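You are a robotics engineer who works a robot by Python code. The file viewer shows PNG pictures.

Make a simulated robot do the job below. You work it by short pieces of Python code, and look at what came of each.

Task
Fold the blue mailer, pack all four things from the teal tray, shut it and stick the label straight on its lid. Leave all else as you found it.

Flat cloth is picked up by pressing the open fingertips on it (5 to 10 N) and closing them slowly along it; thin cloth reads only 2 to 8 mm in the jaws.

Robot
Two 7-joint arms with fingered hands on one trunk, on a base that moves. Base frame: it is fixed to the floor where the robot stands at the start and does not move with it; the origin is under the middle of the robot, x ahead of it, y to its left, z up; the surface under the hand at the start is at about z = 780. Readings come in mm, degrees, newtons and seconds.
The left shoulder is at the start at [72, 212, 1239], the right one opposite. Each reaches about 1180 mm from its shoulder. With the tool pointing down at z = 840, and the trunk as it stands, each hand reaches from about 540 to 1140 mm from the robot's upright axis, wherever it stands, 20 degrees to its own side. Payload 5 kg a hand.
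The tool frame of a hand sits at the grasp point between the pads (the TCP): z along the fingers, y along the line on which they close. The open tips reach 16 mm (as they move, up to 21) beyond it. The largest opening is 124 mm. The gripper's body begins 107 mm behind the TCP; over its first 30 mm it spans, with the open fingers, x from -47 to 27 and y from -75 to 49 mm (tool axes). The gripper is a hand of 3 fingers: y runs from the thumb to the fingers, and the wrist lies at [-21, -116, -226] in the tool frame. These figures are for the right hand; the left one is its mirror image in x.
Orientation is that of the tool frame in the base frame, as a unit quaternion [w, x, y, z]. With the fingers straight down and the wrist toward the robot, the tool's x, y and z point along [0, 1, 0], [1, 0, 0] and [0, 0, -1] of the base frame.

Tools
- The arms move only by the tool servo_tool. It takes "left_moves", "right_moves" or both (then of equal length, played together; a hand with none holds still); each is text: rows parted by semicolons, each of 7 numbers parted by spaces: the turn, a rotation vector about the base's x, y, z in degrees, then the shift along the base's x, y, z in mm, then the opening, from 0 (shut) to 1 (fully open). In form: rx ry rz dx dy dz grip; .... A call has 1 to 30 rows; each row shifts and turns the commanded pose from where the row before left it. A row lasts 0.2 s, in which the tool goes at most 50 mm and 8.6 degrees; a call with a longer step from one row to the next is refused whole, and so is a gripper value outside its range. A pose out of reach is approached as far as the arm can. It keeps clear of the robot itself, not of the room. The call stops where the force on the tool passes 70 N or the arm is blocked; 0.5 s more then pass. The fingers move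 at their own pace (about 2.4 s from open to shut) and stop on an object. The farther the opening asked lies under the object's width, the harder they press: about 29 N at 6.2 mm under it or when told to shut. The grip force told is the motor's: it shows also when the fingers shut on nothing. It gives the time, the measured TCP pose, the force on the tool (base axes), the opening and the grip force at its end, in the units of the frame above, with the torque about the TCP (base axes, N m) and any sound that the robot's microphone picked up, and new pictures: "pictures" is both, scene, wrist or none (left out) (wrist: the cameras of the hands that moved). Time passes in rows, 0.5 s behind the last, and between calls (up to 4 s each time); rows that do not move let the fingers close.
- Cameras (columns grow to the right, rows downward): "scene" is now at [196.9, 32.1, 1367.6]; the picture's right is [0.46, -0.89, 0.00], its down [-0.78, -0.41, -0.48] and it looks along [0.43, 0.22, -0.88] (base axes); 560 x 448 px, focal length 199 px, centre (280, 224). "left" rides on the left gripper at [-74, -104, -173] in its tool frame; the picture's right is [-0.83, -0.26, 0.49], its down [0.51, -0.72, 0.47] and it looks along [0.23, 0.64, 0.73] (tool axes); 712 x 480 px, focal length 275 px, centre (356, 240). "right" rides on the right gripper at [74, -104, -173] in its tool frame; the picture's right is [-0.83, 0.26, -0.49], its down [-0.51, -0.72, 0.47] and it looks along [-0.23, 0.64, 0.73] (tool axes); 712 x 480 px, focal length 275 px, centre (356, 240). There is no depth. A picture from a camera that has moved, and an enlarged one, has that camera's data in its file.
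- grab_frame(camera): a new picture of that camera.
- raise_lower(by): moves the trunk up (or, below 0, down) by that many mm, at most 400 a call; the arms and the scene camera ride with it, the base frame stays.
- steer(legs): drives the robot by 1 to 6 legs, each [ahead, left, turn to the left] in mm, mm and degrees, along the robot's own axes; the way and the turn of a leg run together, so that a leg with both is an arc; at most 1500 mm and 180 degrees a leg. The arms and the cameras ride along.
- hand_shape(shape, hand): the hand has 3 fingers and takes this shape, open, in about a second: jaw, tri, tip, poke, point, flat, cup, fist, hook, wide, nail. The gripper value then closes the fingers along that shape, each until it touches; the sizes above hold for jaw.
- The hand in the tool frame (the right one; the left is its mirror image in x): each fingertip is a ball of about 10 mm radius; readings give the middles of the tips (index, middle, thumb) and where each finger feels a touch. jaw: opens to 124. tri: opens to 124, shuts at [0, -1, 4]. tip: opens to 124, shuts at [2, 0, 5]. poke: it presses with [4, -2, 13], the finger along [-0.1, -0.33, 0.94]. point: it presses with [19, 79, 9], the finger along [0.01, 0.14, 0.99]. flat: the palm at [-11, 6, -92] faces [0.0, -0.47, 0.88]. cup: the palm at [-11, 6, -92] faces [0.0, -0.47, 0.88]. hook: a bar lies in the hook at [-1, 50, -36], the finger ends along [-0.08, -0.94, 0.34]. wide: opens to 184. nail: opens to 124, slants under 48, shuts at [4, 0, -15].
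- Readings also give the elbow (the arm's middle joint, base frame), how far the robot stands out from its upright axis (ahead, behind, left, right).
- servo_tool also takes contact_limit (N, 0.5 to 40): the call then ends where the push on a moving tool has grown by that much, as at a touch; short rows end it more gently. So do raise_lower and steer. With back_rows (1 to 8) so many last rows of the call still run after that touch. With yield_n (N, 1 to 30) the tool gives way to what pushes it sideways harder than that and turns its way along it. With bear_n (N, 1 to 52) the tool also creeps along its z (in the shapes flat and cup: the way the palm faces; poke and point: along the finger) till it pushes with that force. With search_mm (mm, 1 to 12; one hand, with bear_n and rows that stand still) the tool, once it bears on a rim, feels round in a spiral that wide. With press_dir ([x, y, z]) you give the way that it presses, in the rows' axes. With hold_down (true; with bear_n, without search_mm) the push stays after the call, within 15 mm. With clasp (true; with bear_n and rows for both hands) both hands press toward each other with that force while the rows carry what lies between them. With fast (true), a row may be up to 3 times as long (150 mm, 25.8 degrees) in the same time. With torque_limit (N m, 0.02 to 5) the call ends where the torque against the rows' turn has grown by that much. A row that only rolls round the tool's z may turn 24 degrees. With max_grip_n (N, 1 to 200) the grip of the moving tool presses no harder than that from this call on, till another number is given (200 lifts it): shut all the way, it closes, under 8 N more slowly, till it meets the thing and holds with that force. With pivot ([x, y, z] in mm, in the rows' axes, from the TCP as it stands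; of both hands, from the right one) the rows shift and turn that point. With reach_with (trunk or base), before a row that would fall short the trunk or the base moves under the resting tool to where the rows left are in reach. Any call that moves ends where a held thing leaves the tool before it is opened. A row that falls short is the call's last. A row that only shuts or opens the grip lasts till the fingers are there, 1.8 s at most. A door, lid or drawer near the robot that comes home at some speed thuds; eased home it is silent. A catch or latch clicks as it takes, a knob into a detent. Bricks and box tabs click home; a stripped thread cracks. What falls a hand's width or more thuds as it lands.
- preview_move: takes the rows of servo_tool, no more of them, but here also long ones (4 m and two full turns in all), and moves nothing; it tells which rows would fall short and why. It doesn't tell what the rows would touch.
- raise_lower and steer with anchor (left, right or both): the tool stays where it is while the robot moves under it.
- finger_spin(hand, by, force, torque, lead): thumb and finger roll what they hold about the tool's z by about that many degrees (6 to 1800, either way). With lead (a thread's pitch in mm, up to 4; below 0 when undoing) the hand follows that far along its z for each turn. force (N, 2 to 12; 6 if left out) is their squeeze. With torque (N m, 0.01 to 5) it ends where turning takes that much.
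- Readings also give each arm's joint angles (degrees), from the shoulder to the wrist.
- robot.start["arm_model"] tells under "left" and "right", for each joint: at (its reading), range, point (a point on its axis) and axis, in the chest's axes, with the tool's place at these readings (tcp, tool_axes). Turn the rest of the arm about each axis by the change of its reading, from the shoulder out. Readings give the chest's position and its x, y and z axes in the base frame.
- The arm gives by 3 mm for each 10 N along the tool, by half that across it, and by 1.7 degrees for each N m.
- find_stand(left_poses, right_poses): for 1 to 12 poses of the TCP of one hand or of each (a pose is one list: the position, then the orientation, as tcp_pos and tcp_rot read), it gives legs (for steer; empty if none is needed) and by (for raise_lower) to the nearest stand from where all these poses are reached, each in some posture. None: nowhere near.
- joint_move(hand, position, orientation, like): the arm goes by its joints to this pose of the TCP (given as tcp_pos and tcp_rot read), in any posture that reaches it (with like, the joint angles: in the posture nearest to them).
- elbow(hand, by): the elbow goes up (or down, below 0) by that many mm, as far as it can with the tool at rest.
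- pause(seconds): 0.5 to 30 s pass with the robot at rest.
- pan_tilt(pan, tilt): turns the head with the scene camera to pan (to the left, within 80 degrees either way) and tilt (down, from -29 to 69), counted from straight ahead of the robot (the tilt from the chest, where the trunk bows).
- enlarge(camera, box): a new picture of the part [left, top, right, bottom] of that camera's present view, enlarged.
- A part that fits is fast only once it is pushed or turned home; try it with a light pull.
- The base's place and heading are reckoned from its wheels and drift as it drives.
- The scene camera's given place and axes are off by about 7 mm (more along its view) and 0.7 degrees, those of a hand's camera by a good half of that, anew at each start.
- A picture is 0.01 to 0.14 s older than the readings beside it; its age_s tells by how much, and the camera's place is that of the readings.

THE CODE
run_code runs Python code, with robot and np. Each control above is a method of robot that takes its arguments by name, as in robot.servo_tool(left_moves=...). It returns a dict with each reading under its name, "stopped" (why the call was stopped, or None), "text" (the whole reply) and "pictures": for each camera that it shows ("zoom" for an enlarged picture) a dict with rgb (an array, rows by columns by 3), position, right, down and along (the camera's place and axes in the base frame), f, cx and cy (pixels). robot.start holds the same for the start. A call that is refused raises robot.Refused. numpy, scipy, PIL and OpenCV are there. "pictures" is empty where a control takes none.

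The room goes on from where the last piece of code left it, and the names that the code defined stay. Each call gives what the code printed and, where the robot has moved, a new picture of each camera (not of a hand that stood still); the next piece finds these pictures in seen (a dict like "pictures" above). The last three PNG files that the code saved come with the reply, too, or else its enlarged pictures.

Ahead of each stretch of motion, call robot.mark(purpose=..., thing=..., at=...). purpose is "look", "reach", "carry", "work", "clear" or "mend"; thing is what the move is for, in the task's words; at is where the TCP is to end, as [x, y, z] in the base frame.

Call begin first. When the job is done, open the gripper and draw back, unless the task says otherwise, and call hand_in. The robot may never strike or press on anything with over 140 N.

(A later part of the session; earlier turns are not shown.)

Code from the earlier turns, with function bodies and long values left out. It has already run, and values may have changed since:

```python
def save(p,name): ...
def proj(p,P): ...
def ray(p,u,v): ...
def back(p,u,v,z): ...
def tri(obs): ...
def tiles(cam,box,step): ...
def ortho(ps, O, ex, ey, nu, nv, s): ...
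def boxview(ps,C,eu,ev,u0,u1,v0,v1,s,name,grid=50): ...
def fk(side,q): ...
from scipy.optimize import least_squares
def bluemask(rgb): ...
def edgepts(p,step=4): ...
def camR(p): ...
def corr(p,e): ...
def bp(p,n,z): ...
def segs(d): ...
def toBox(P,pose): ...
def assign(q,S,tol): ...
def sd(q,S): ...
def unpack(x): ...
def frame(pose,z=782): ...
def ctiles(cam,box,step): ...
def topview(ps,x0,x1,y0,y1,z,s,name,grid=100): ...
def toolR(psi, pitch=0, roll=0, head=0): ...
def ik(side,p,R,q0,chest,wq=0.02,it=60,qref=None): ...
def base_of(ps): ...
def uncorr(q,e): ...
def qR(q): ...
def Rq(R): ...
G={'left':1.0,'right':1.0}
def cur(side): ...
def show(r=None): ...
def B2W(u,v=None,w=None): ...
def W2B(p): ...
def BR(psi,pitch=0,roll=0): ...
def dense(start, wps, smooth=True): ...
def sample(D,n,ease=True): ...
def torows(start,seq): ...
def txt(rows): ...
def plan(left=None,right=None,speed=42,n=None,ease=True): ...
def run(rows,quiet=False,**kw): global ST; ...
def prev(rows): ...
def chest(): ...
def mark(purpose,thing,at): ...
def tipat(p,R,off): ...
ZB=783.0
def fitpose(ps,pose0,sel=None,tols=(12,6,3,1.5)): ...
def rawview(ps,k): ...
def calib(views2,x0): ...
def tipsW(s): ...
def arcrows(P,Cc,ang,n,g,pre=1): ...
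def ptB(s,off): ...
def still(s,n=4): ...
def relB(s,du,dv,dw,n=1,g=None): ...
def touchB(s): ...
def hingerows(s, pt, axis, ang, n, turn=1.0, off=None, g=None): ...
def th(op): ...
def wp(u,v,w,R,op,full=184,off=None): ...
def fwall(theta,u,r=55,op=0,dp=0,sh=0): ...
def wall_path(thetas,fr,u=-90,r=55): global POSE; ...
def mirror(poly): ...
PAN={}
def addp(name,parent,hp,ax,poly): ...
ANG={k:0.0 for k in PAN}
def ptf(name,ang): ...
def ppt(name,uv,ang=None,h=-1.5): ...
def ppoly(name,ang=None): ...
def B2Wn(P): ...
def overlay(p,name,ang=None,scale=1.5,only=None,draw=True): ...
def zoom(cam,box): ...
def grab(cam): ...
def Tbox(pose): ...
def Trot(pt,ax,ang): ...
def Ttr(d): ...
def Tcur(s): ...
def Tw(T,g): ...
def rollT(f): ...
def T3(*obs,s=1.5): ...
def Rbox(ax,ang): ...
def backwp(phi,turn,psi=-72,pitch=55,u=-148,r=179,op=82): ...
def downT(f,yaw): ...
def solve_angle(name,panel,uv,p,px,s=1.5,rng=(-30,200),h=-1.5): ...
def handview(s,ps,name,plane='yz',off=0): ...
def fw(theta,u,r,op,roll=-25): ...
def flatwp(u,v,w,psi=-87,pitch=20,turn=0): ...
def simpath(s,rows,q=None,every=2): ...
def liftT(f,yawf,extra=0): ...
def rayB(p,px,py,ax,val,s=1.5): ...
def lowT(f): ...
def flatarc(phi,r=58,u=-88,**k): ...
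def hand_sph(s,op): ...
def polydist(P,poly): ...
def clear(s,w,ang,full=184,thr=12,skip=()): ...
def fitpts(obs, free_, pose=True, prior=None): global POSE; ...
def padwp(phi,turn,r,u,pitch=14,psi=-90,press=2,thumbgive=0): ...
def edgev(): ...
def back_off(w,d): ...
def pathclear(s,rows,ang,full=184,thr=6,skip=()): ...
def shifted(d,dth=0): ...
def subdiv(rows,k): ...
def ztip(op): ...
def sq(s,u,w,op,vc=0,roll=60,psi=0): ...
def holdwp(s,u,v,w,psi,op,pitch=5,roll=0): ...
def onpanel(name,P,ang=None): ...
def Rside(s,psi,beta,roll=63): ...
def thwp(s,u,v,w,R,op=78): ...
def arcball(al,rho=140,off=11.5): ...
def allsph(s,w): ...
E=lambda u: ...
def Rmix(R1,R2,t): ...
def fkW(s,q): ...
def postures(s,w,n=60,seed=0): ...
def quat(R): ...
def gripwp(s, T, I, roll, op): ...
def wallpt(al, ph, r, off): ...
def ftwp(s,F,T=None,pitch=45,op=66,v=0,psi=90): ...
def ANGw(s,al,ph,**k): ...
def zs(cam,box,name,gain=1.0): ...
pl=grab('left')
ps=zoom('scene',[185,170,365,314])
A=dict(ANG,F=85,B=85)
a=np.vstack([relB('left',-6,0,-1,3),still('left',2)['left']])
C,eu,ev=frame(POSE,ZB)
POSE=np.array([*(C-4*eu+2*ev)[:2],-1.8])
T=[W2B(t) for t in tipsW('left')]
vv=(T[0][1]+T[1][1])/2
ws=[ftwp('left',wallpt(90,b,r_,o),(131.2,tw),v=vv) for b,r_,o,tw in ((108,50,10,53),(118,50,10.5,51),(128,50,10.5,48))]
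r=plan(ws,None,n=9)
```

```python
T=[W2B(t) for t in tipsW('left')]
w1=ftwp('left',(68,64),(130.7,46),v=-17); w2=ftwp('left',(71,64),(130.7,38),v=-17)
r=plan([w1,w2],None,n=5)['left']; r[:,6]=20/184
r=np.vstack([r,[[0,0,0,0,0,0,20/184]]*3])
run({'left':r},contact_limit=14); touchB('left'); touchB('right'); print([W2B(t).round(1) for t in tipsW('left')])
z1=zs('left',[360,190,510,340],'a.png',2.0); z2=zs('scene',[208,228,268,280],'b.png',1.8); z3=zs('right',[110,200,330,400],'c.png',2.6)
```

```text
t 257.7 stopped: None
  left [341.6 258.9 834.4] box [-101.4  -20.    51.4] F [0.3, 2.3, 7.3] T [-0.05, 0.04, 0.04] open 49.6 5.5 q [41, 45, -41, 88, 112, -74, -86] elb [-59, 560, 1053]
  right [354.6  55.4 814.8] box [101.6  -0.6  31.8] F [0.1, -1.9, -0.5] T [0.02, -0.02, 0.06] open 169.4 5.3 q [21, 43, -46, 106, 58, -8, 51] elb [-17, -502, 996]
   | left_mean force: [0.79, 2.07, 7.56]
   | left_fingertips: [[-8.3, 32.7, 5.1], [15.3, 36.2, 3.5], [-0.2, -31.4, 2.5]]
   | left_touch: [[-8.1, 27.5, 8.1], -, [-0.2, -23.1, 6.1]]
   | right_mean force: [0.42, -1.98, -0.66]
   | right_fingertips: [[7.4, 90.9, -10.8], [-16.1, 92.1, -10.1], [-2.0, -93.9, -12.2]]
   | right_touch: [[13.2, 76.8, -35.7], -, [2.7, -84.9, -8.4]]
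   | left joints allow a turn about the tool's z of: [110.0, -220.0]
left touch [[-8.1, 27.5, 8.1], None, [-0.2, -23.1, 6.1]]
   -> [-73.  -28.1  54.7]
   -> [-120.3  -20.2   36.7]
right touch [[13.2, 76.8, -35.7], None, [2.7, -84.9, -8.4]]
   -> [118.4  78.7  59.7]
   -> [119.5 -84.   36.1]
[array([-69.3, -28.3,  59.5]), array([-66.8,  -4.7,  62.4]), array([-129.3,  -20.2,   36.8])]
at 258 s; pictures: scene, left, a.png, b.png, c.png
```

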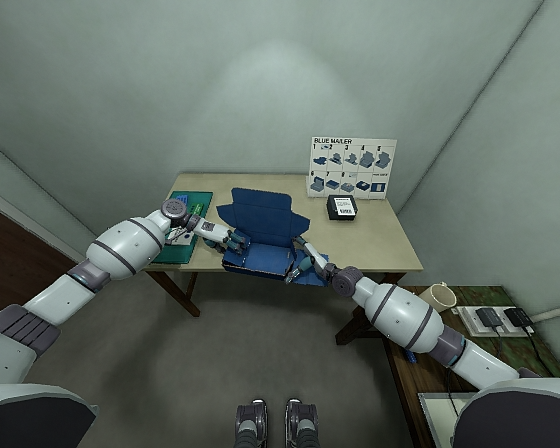

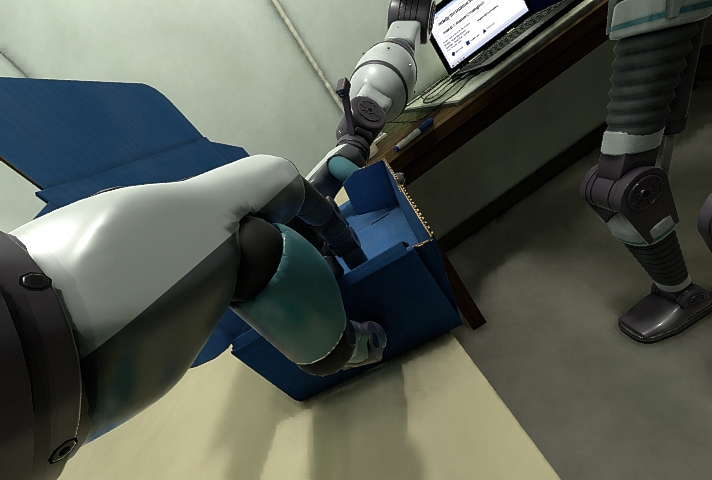

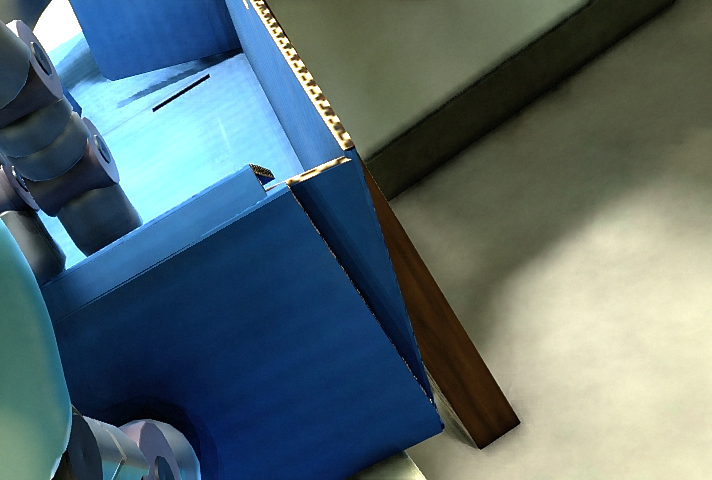

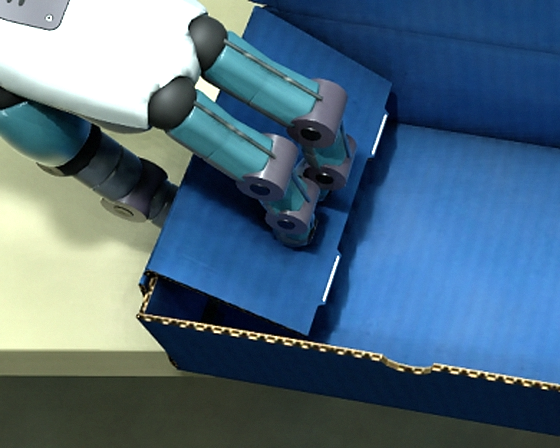

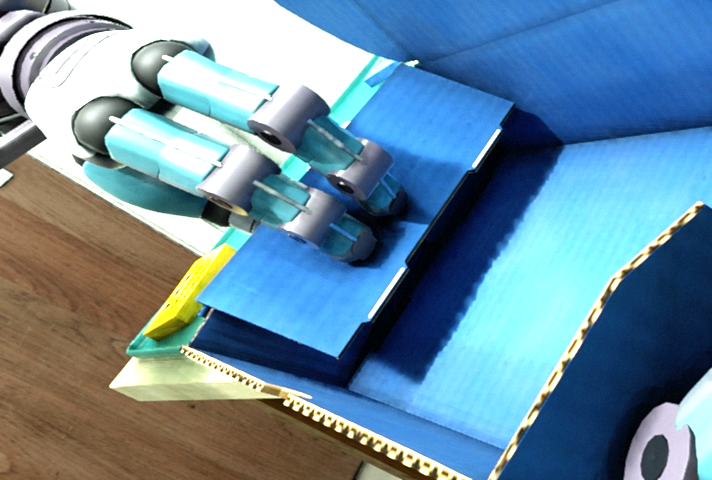

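```python
import inspect
pl=grab('left'); pr=grab('right')
z=zs('scene',[185,170,365,314],'s.png',1.2)
overlay(pl,'l.png',draw=False); overlay(pr,'r.png',draw=False)
show()
print(W2B(tipsW('left')).round(1)); print(W2B(tipsW('right')).round(1))
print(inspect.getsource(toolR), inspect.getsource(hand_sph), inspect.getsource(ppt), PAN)
```

```text
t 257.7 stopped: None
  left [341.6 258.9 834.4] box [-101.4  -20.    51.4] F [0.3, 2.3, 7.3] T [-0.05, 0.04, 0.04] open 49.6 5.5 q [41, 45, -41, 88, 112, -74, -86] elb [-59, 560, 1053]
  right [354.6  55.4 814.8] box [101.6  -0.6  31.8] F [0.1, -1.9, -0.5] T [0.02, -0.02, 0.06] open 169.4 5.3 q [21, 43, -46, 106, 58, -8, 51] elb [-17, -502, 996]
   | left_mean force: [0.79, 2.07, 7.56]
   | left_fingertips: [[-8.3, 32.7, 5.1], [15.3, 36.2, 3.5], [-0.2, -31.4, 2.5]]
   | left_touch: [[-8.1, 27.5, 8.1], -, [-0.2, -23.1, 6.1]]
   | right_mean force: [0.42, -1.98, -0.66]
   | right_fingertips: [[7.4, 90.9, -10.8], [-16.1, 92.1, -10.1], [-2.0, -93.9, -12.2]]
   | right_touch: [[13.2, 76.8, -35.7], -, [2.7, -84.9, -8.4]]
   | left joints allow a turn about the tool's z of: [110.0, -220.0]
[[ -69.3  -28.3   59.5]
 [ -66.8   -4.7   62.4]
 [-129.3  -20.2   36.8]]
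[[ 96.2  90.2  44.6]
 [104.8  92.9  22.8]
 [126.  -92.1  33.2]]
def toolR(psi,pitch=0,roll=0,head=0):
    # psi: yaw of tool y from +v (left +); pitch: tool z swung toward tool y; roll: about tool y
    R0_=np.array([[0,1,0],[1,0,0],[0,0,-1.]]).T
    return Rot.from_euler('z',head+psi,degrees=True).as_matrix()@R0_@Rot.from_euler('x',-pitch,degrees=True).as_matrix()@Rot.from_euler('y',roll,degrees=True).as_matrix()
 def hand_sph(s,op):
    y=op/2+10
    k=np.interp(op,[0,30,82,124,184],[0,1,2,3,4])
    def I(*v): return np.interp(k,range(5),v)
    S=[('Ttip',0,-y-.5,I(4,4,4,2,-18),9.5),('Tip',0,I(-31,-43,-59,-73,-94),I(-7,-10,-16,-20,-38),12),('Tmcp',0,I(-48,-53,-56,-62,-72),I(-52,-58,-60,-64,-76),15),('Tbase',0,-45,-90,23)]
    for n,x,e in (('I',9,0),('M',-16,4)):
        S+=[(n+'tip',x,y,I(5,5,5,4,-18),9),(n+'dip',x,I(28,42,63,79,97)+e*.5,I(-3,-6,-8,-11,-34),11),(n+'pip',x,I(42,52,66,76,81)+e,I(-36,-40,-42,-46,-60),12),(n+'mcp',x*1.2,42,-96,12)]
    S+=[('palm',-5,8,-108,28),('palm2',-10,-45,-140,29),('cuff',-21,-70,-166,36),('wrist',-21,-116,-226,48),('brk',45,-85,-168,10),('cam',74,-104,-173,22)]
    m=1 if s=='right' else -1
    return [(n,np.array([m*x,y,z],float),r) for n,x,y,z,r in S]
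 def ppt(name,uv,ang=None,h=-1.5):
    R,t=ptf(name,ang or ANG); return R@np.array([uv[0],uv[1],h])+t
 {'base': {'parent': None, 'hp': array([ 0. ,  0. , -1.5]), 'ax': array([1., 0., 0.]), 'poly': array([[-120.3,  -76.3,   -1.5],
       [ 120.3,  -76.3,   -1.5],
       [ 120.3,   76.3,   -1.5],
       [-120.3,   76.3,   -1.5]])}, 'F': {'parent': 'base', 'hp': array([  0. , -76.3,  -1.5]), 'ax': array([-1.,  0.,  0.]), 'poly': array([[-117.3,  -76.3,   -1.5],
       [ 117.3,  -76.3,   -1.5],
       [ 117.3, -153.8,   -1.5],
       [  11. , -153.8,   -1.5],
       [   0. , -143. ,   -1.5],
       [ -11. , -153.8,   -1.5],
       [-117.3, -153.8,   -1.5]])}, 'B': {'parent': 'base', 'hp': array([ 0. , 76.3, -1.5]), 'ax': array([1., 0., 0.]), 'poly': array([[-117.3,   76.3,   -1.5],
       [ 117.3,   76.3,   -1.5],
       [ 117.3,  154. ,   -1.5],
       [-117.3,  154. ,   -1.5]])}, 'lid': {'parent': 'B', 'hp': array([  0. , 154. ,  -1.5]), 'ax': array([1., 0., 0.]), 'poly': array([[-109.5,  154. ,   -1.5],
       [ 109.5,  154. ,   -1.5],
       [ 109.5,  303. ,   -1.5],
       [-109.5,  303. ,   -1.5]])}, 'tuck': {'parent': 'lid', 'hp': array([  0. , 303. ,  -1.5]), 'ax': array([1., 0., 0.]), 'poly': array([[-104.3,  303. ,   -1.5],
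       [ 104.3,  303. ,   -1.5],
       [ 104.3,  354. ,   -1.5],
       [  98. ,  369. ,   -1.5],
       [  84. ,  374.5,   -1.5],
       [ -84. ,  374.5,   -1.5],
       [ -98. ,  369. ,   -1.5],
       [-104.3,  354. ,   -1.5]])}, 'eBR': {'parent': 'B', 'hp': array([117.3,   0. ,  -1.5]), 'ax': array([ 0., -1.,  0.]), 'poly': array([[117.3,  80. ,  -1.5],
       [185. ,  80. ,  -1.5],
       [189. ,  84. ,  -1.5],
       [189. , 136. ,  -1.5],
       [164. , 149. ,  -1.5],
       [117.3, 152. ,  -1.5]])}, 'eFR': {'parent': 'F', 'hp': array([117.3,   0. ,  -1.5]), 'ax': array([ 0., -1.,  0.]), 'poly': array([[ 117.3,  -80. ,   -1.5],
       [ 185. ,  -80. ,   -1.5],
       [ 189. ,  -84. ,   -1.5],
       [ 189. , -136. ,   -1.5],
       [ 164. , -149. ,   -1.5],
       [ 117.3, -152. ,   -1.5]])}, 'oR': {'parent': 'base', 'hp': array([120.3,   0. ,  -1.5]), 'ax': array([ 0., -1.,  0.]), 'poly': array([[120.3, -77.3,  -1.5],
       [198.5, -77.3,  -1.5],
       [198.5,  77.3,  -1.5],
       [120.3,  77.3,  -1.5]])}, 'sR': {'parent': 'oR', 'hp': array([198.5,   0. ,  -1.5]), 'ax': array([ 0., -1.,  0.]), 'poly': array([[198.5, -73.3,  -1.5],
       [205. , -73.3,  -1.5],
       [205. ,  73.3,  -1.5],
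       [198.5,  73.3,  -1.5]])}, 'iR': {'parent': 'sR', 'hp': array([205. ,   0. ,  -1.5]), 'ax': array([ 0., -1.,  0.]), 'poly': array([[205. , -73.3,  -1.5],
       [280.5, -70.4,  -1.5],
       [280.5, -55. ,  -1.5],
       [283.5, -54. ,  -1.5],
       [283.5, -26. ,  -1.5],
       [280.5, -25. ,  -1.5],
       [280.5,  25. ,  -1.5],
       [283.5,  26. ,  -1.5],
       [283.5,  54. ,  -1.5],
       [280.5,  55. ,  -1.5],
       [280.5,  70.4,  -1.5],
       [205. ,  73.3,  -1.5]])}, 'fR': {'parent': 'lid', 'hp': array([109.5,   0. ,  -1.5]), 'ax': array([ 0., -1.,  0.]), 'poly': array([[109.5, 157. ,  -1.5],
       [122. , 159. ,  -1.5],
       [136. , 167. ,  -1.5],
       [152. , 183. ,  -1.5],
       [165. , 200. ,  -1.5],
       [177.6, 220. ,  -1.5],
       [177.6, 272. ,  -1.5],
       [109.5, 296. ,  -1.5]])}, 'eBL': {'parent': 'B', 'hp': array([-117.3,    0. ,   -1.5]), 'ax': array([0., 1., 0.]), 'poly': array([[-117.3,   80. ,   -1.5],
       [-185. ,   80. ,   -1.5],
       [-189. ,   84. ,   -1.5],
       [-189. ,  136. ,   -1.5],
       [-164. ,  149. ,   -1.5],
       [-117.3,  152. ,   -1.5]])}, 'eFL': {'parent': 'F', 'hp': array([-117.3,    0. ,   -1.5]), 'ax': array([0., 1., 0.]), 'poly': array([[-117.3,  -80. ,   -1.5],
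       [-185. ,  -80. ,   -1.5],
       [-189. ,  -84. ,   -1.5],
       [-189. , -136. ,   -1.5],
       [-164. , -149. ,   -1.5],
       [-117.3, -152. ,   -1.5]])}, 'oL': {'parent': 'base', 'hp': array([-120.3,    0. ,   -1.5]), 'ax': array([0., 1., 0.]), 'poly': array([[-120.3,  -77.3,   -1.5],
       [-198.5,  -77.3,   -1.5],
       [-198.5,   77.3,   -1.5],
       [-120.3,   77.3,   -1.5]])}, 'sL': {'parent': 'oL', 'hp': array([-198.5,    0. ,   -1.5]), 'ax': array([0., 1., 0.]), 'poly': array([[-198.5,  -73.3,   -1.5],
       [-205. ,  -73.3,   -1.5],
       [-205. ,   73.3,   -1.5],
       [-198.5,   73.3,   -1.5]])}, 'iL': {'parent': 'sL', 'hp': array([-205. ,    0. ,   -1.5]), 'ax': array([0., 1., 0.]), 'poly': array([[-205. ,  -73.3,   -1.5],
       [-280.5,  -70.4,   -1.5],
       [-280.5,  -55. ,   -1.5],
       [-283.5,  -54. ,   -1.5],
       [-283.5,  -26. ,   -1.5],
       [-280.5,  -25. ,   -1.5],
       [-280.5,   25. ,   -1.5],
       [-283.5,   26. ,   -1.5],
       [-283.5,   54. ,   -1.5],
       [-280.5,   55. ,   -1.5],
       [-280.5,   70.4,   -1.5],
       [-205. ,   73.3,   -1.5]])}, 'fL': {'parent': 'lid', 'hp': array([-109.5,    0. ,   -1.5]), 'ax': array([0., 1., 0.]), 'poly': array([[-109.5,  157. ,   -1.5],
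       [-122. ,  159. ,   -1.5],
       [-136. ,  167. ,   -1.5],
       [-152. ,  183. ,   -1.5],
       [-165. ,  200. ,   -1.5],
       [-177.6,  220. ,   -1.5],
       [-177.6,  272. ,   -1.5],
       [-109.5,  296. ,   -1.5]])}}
at 258 s; pictures: s.png, l.png, r.png
```

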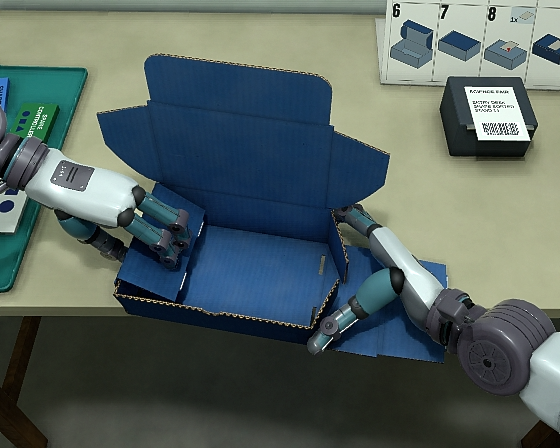

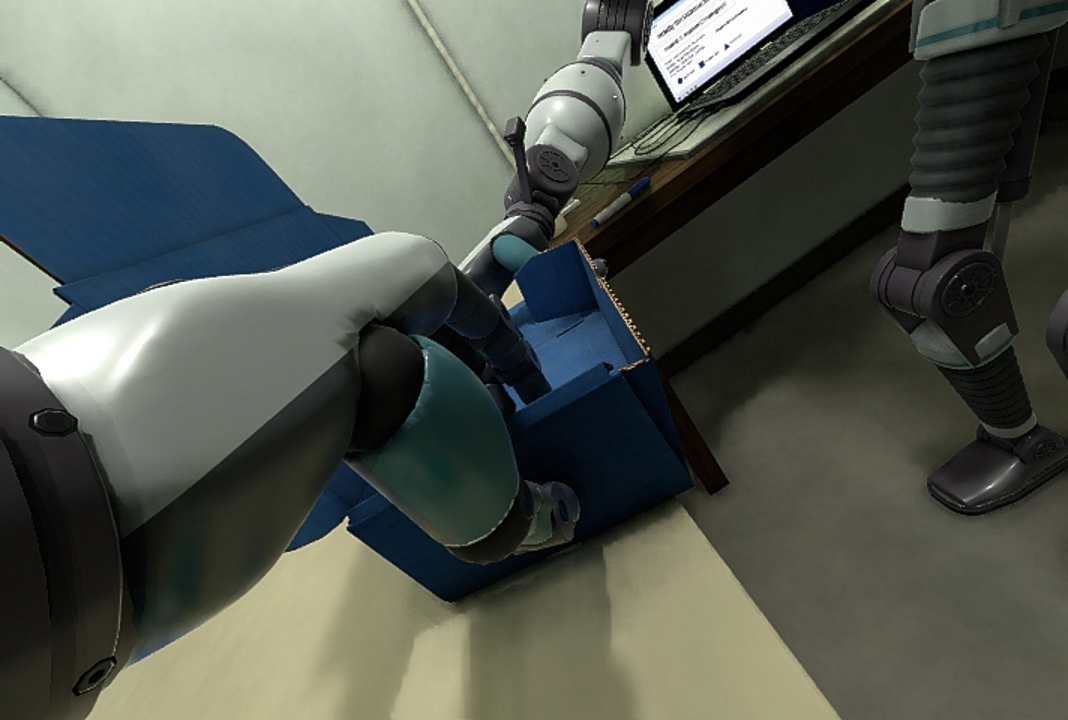

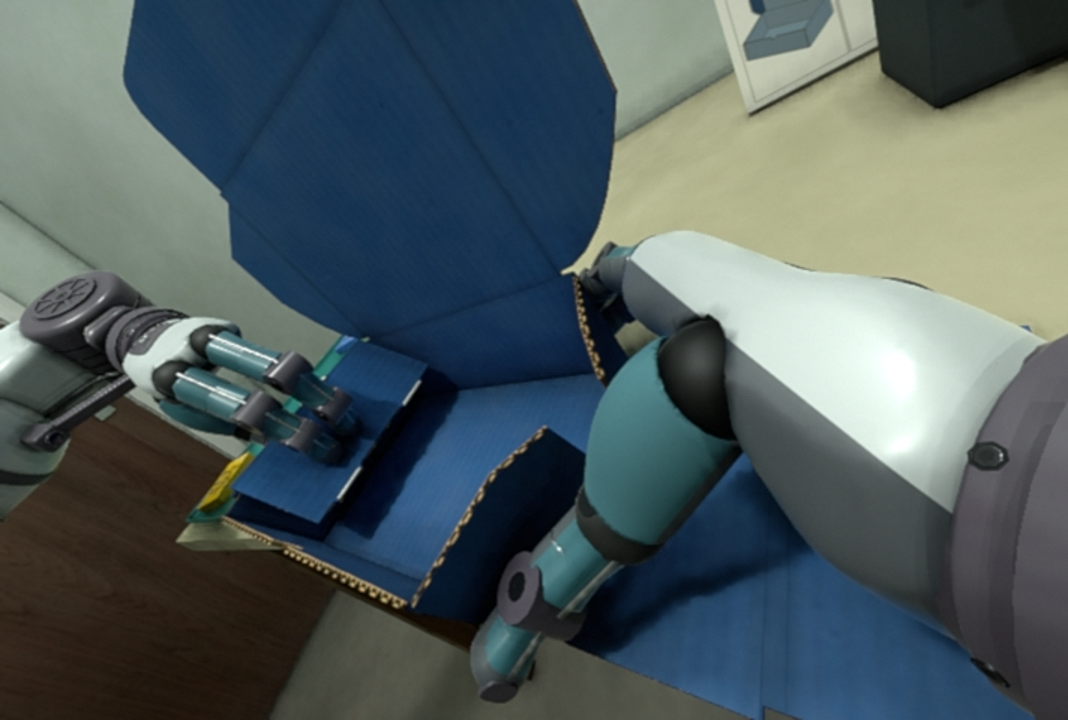

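```python
def tfwp(s,T,pitch,op,v,psi=90):
    # thumb ball at (|u|,w)
    m=1 if s=='right' else -1; R=BR(m*psi,pitch)
    return (tipat(B2W(m*T[0],v,T[1]),R,[0,-op/2-7,3]),R,max(op,0)/184)
w1=tfwp('left',(130.5,39),9,54,-20)
w2=tfwp('left',(130,36),4,38,-20)
r1=plan([w1],None,n=3,ease=False); r1['left'][:,6]=54/184
p0,R0_=cur('left')
r2=torows((w1[0],w1[1]),sample(dense(w1,[w2]),3,False)); r2[:,6]=np.array([44,38,34])/184
rows={'left':np.r_[r1['left'],r2]}
print(rows['left'].round(2))
mark('work','left side wall of the blue mailer',w2[0])
run(rows,max_grip_n=200)
print(W2B(tipsW('left')).round(1))
z=zs('scene',[185,170,365,314],'s.png',1.2)
```

```text
[[ 4.74 -0.11 -0.02 -0.04 -1.36 -1.39  0.29]
 [ 4.59 -0.1  -0.02 -0.04 -1.32 -1.34  0.29]
 [ 4.74 -0.11 -0.02 -0.04 -1.36 -1.39  0.29]
 [ 1.63 -0.05  0.    0.07  2.24 -2.11  0.24]
 [ 1.74 -0.05 -0.    0.08  2.4  -2.26  0.21]
 [ 1.63 -0.05  0.    0.07  2.24 -2.11  0.18]]
t 259.3 stopped: None
  left [341.2 256.8 833.5] box [-99.3 -20.3  50.5] F [-2.0, -6.7, 23.8] T [-1.03, -0.11, -0.12] open 53.1 5.0 q [46, 47, -48, 96, 95, -72, -72] elb [-36, 569, 1078]
  right [353.1  53.5 816.1] box [103.5  -2.1  33.1] F [0.7, -2.5, 1.2] T [-0.01, -0.02, 0.04] open 167.5 4.3 q [21, 43, -46, 106, 58, -8, 51] elb [-15, -498, 996]
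   | left_fingertips: [[-7.7, 37.0, 4.4], [15.8, 41.9, 4.2], [-0.2, -31.4, 2.5]]
   | left_touch: [[-9.0, 33.8, 10.0], [20.5, 38.9, 14.7], [-0.5, -23.3, 3.7]]
   | right_fingertips: [[9.0, 90.2, -10.8], [-16.1, 92.1, -10.1], [-0.7, -92.6, -11.0]]
   | right_touch: [[12.2, 75.6, -34.4], -, [2.6, -84.2, -7.1]]
   | left joints allow a turn about the tool's z of: [130.0, -210.0]
[[ -62.1  -28.2   50. ]
 [ -57.1   -4.7   50.9]
 [-130.3  -20.4   44.7]]
at 259 s; pictures: scene, left, s.png
```

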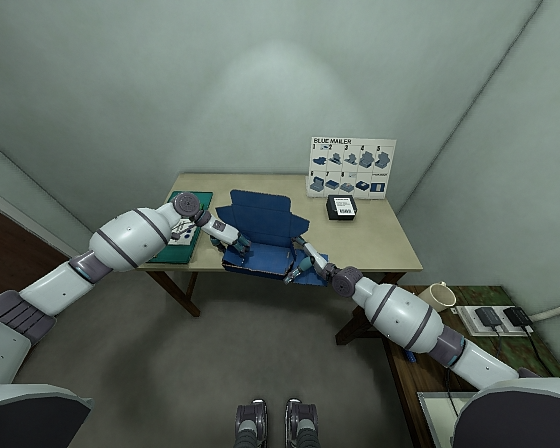

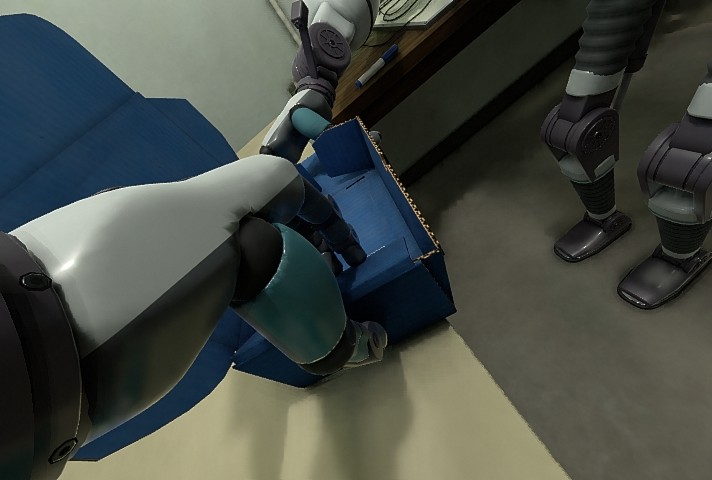

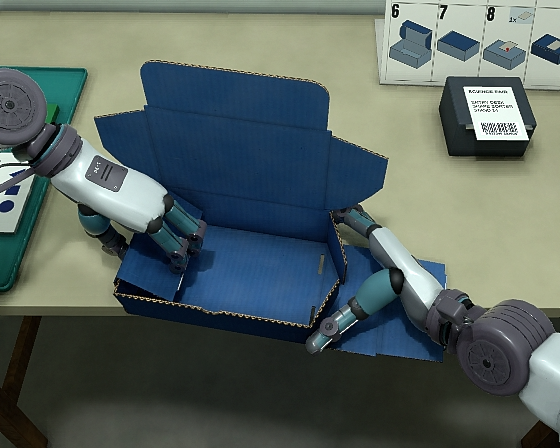

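```python
z1=zs('scene',[215,225,275,285],'s.png',1.6)
pr=grab('right'); 
z2=zs('right',[100,190,340,400],'r.png',1.9)
z3=zs('left',[320,190,480,350],'l.png',2.0)
```

```text
at 259 s; pictures: s.png, r.png, l.png
```

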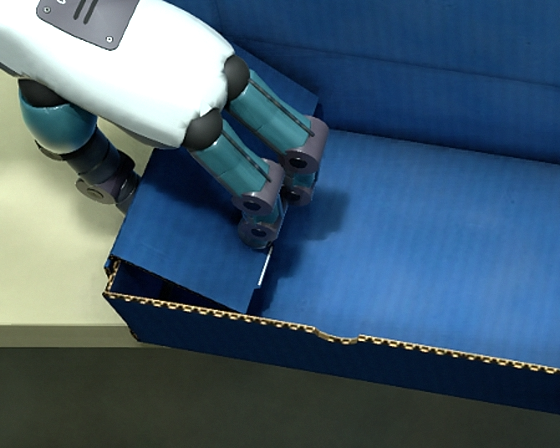

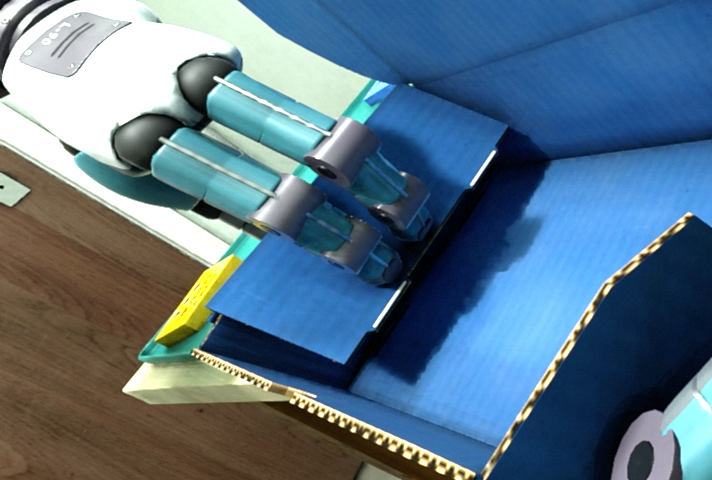

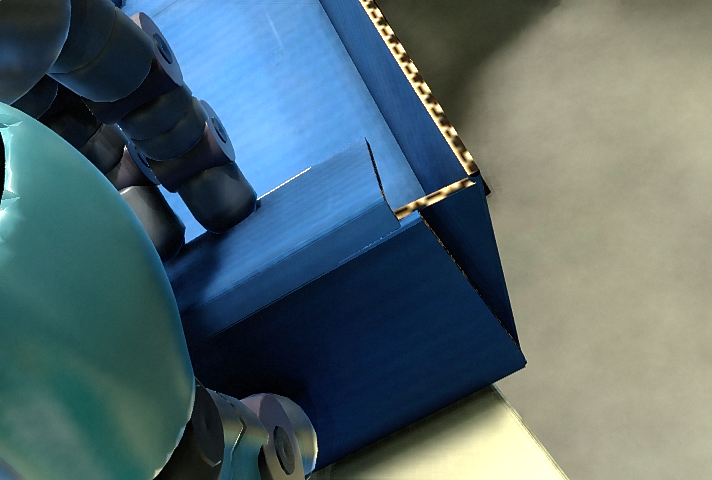

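```python
k=1.5
obs=[(z3,366*k,140*k,'iL',(-280.5,-70.4)),(z3,385*k,200*k,'iL',(-205,-73.3)),(z3,398*k,228*k,'sL',(-198.5,-73.3)),(z3,420*k,215*k,'oL',(-198.5,-77.3)),(z3,526*k,366*k,'oL',(-120.3,-77.3)),(z3,480*k,178*k,'F',(-117.3,-153.8)),
(z2,347*k,362*k,'iL',(-280.5,-70.4)),(z2,509*k,125*k,'iL',(-280.5,70.4)),(z2,208*k,306*k,'iL',(-205,-73.3)),(z2,400*k,85*k,'iL',(-205,73.3)),(z2,193*k,352*k,'F',(-117.3,-153.8)),(z2,480*k,479*k,'F',(117.3,-153.8)),
(z1,247*k,313*k,'iL',(-280.5,-70.4)),(z1,320*k,95*k,'iL',(-280.5,70.4)),(z1,112*k,254*k,'iL',(-205,-73.3)),(z1,104*k,293*k,'F',(-117.3,-153.8))]
fitpts(obs,['oL','sL','iL','F'])
ps=zoom('scene',[185,170,365,314])
overlay(ps,'s.png'); overlay(z2,'r.png'); overlay(z3,'l.png')
print(W2B(tipsW('left')).round(1))
```

```text
pose [357.4 157.1  -1.7] {'oL': 90.7, 'sL': 12.8, 'iL': 112.5, 'F': 79.0} res [1.1 0.7 0.6 0.5 1.  0.2 0.4 0.5 1.7 1.6 2.6 0.7 1.2 1.4 0.4 1.2]
[[ -62.   -27.1   50. ]
 [ -57.    -3.7   50.9]
 [-130.2  -19.2   44.7]]
at 259 s; pictures: s.png, r.png, l.png
```

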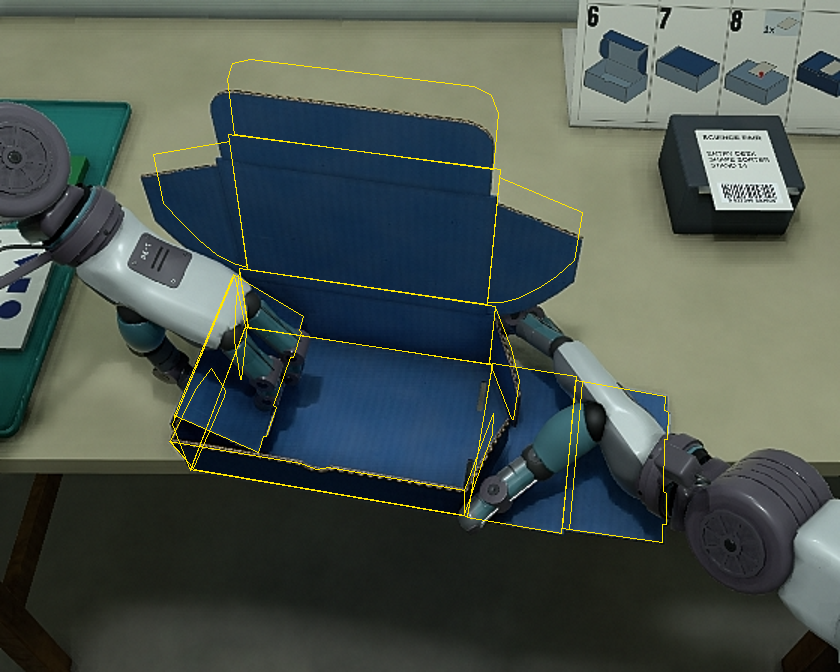

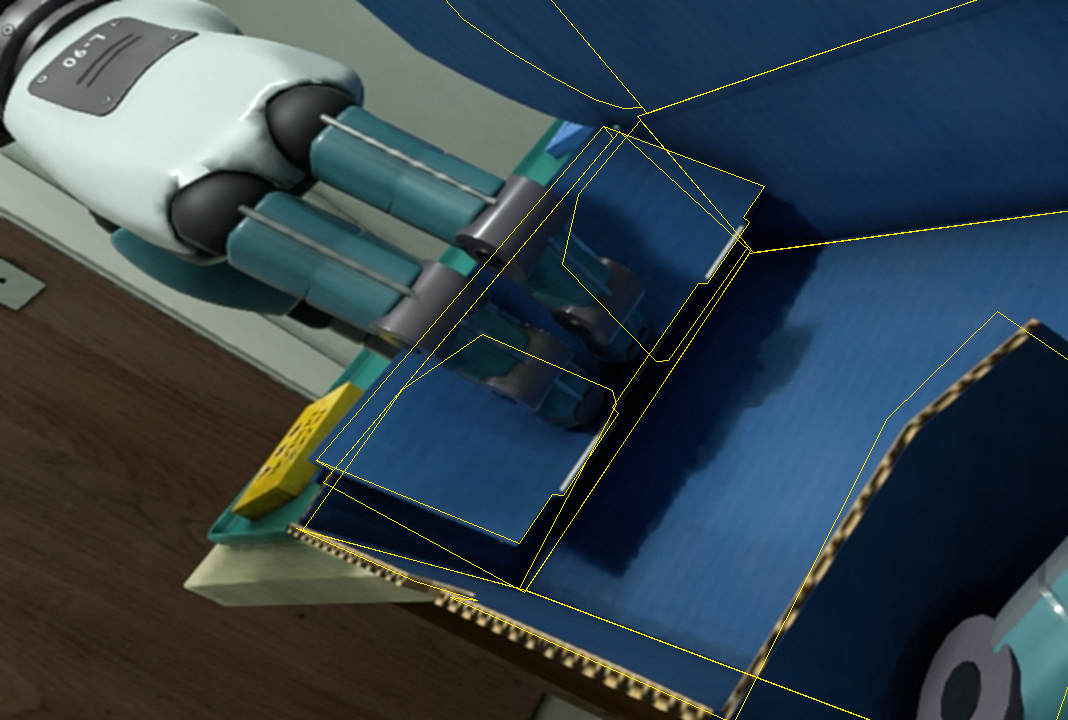

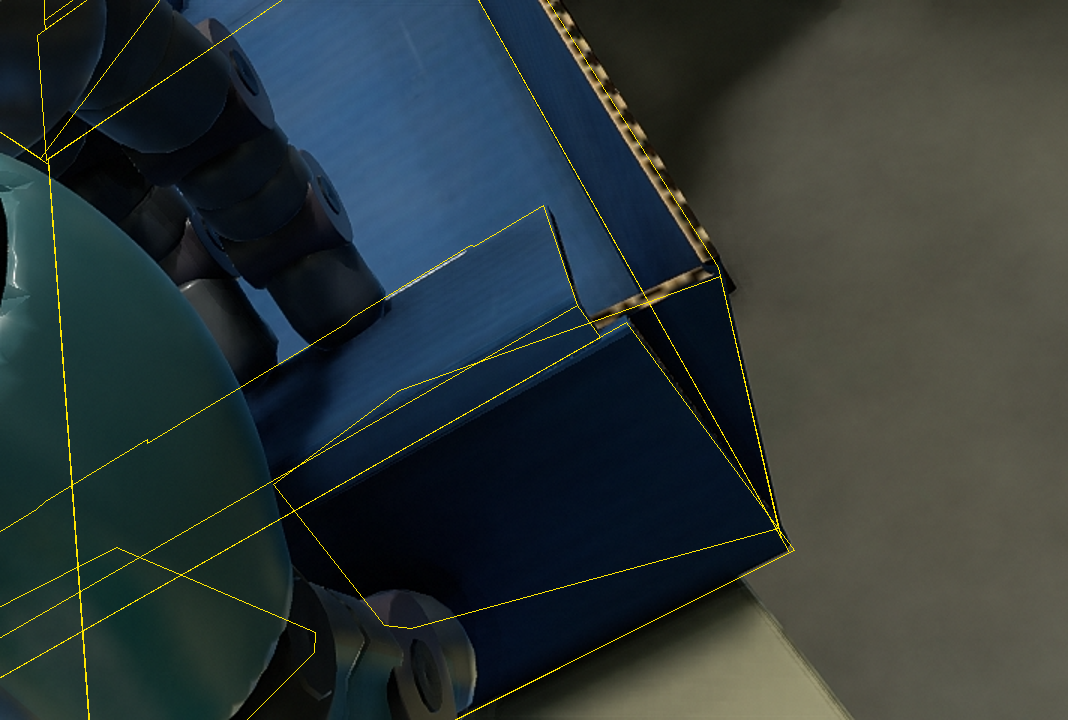

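```python
pr=grab('right')
obs=[(ps,141,175,'fL',(-177.6,272)),(ps,153,220,'fL',(-177.6,220)),(ps,583,237,'fR',(177.6,272)),(ps,576,280,'fR',(177.6,220))]
fitpts(obs,['B'],pose=False)
overlay(ps,'s.png'); overlay(pr,'r.png')
print(W2B(tipsW('right')).round(1)); touchB('right')
p,R=cur('right'); C,eu,ev=frame(POSE,ZB); Bm=np.array([eu,ev,[0,0,1]]); print((Bm@R).round(2))
```

```text
pose [357.4 157.1  -1.7] {'B': 90.6} res [1.3 1.8 2.  3. ]
[[ 98.3  88.7  47.7]
 [107.4  92.4  24.5]
 [125.8 -91.8  34.9]]
right touch [[12.2, 75.6, -34.4], None, [2.6, -84.2, -7.1]]
   -> [120.3  76.6  59.8]
   -> [119.9 -84.1  36.5]
[[-0.4  -0.13 -0.91]
 [-0.07  0.99 -0.11]
 [ 0.91  0.02 -0.4 ]]
at 259 s; pictures: s.png, r.png
```

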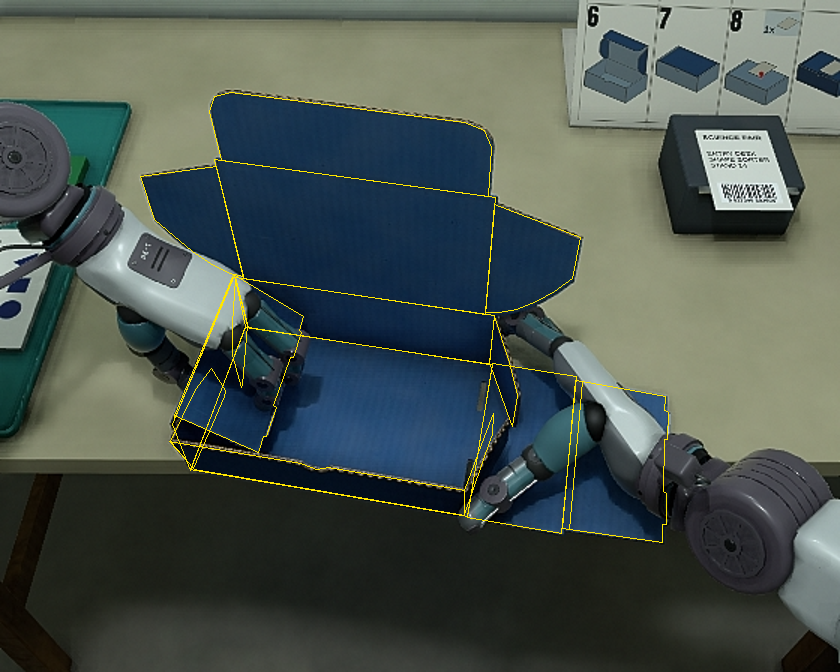

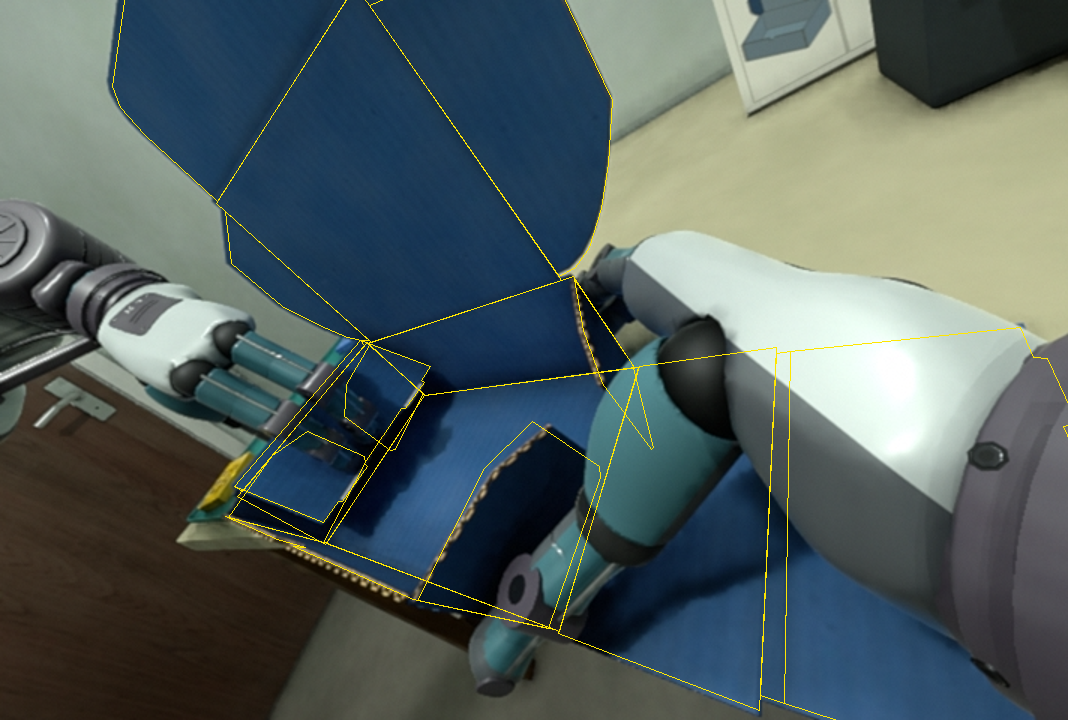

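```python
def widetips(op):
    z=np.interp(op,[124,156,169,184],[4,-4.5,-11,-18]); y=op/2+10
    return np.array([[8,y-1,z],[-16,y+.5,z],[-1,-y-.5,z-1]])
def rgrip(I,T,roll,op):
    # right hand: index ball I and thumb ball T in box coords
    I=np.array(I,float);T=np.array(T,float); tp=widetips(op)
    def f(x):
        R=Rside('right',x[0],x[1],roll); P=W2B(x[2:5]+tp@R.T)
        return np.r_[P[0]-I,P[2]-T]
    s=least_squares(f,np.r_[0,0,B2W(110,0,50)]); print('psi,beta',s.x[:2].round(1),'res',s.fun.round(1))
    return (s.x[2:5],Rside('right',s.x[0],s.x[1],roll),op/184)
a0=rgrip((103,88,51),(129,-104,44),66,176)
a1=rgrip((111,88,56),(111,-105,60),67,174)
a2=rgrip((107,87,54),(106,-86,58),67,154)
for a in (a0,a1,a2): print(W2B(a[0]+widetips(a[2]*184)@a[1].T).round(), clear('right',a,ANG,thr=4))
rows=plan(None,[a0,a1],n=6); simpath('right',rows['right'],every=1)
```

```text
psi,beta [ 6.4 -0.2] res [-0.1  0.9  0.   0.1 -0.9 -0. ]
psi,beta [-1.3 -3.5] res [-0.   0.3 -0.   0.  -0.3  0. ]
psi,beta [-1.8 -3.9] res [ 0.   0.3 -0.  -0.  -0.3  0. ]
[[ 103.   89.   51.]
 [ 112.   91.   29.]
 [ 129. -105.   44.]] [(0, 'Idip', 'B'), (0, 'Idip', 'eBR'), (4, 'Itip', 'B')]
[[ 111.   88.   56.]
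 [ 120.   88.   34.]
 [ 111. -105.   60.]] [(1, 'Idip', 'B'), (1, 'Idip', 'eBR'), (1, 'Tip', 'F'), (1, 'Tip', 'eFR'), (2, 'Mtip', 'B'), (2, 'Mtip', 'eBR'), (3, 'Itip', 'B')]
[[107.  87.  54.]
 [116.  87.  32.]
 [106. -86.  58.]] [(-9, 'Ttip', 'F'), (-4, 'Tip', 'eFR'), (-2, 'Ttip', 'eFR'), (-1, 'Tip', 'F'), (0, 'Mtip', 'B'), (0, 'Mtip', 'eBR'), (2, 'Itip', 'B'), (3, 'Idip', 'B'), (3, 'Idip', 'eBR')]
0 [19, 42, -44, 106, 56, -10, 52] 0.0 elb [-27, -498, 988] wr [255, -171, 887]
1 [17, 42, -41, 107, 55, -12, 53] 0.0 elb [-37, -495, 982] wr [251, -171, 891]
2 [15, 40, -38, 108, 52, -14, 54] 0.0 elb [-54, -486, 971] wr [245, -168, 895]
3 [11, 36, -32, 110, 47, -18, 57] 0.0 elb [-84, -464, 951] wr [235, -161, 901]
4 [8, 32, -28, 111, 43, -21, 59] 0.0 elb [-105, -446, 938] wr [228, -156, 905]
5 [7, 31, -27, 112, 41, -23, 60] 0.0 elb [-116, -435, 931] wr [224, -152, 908]
at 259 s; pictures: none, as the robot has not moved
```

```python
rows['right'][:,6]=np.array([176,176,176,175,175,175])/184
mark('mend','front wall of the blue mailer',a1[0])
run(rows)
print(W2B(tipsW('right')).round(1)); touchB('right')
pr=grab('right'); overlay(pr,'r.png',draw=False)
ps=zoom('scene',[185,170,365,314]); overlay(ps,'s.png')
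```

```text
t 260.9 stopped: None
  left [341.7 259.3 833.9] box [-101.7  -18.8   50.9] F [-0.1, -2.6, 23.4] T [-0.77, -0.09, -0.04] open 53.0 4.9 q [46, 47, -48, 96, 94, -72, -72] elb [-39, 572, 1077]
  right [345.   59.2 829.2] box [98.2 -9.5 46.2] F [-2.9, -5.9, -2.7] T [0.13, -0.3, 0.42] open 175.6 0.0 q [8, 32, -28, 111, 42, -22, 60] elb [-110, -440, 937]
   | left_fingertips: [[-7.6, 36.4, 5.0], [15.5, 40.0, 4.3], [0.8, -33.1, 3.1]]
   | left_touch: [[-9.0, 32.0, 10.7], [21.3, 37.5, 15.3], [1.6, -24.3, 3.5]]
   | right_fingertips: [[9.2, 94.4, -13.1], [-16.0, 95.5, -13.7], [-5.8, -96.4, -16.0]]
   | right_touch: [-, -, [-1.0, -83.5, -16.1]]
   | right joints allow a turn about the tool's z of: [140.0, -320.0]
[[ 107.5   85.5   54.1]
 [ 117.8   85.1   31.1]
 [ 114.4 -105.8   52.8]]
right touch [None, None, [-1.0, -83.5, -16.1]]
   -> [112.7 -92.6  56.5]
at 261 s; pictures: scene, right, r.png, s.png
```

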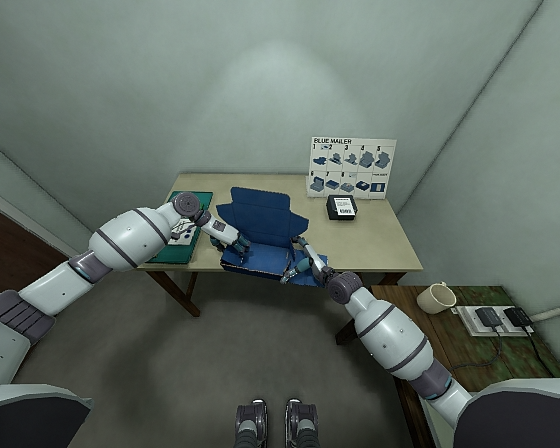

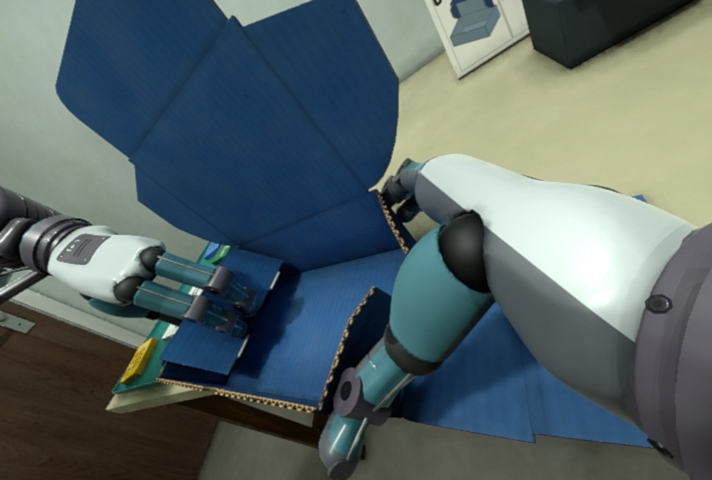

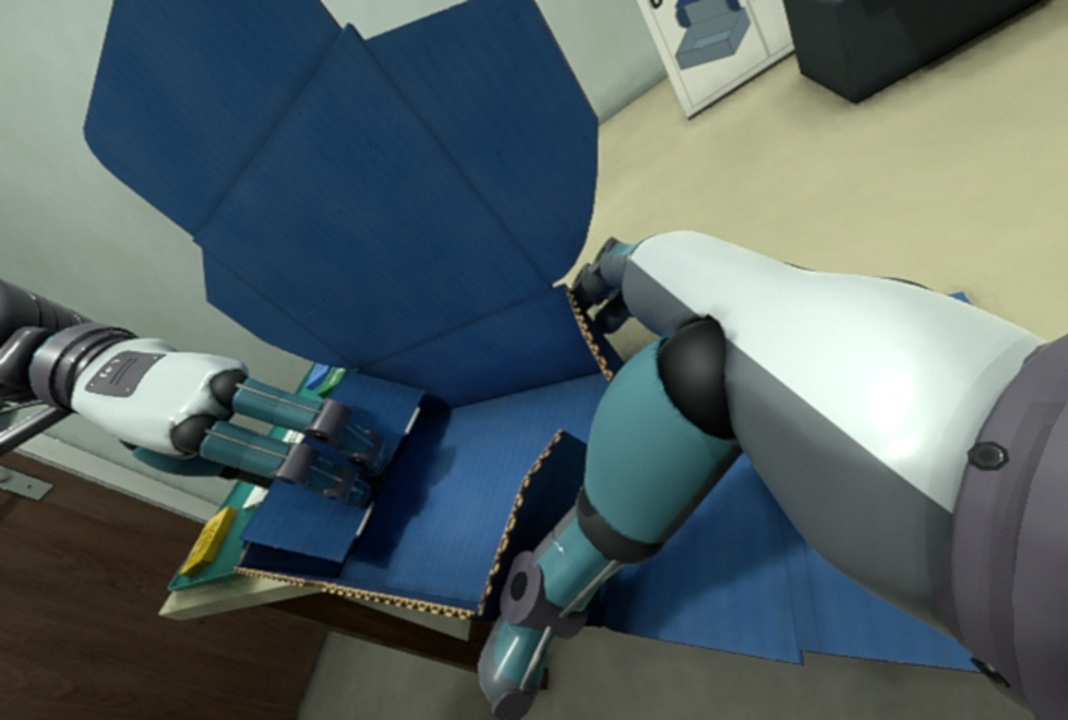

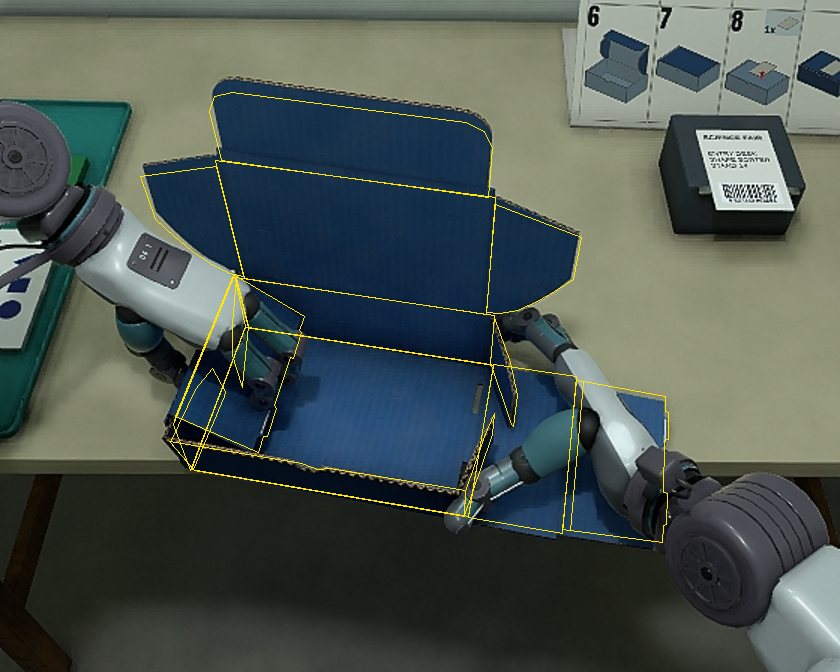

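```python
a2=rgrip((106,85,53),(109,-88,56),67,154)
rr=plan(None,[a2],n=4,ease=False)['right']; rr[:,6]=np.array([168,160,154,152])/184
rr=np.r_[[[0,0,0,0,0,0,175/184]],rr,[[0,0,0,0,0,0,152/184]]]
rl=np.r_[relB('left',0,0,11,2,g=52/184),relB('left',0,0,0,4,g=52/184)]
mark('work','front wall of the blue mailer',a2[0])
run({'left':rl,'right':rr})
print(W2B(tipsW('right')).round(1)); touchB('right')
pr=grab('right'); overlay(pr,'r.png',draw=False)
ps=zoom('scene',[185,170,365,314]); overlay(ps,'s.png')
z3=zs('left',[320,190,480,350],'l.png',2.0)
```

```text
psi,beta [-0.5 -3.6] res [-0.   0.3 -0.   0.  -0.3  0. ]
t 262.7 stopped: None
  left [342.1 262.6 833.5] box [-105.   -18.5   50.5] F [0.7, 2.0, 0.8] T [-0.06, 0.01, 0.07] open 53.8 6.8 q [47, 47, -48, 97, 93, -73, -71] elb [-36, 572, 1078]
  right [356.2  53.4 835.5] box [103.7   1.9  52.5] F [0.0, -2.0, -1.0] T [0.04, -0.1, 0.08] open 169.2 5.4 q [8, 32, -27, 112, 43, -22, 60] elb [-104, -441, 936]
   | left_fingertips: [[-7.6, 36.4, 5.0], [16.6, 38.7, 3.8], [0.3, -35.8, 2.9]]
   | left_touch: [[-7.9, 31.7, 11.0], -, [1.0, -26.5, 4.7]]
   | right_fingertips: [[7.8, 89.6, -10.4], [-16.6, 92.4, -10.2], [-0.7, -93.5, -10.8]]
   | right_touch: [[9.7, 84.3, -3.9], -, [2.1, -81.3, -11.2]]
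   | left joints allow a turn about the tool's z of: [130.0, -160.0]
   | right joints allow a turn about the tool's z of: [140.0, -320.0]
[[111.9  91.9  57.9]
 [121.2  93.1  35.3]
 [112.1 -91.4  62.1]]
right touch [[9.7, 84.3, -3.9], None, [2.1, -81.3, -11.2]]
   -> [105.   86.7  57.5]
   -> [111.6 -79.   64. ]
at 263 s; pictures: scene, right, left, r.png, s.png, l.png
```

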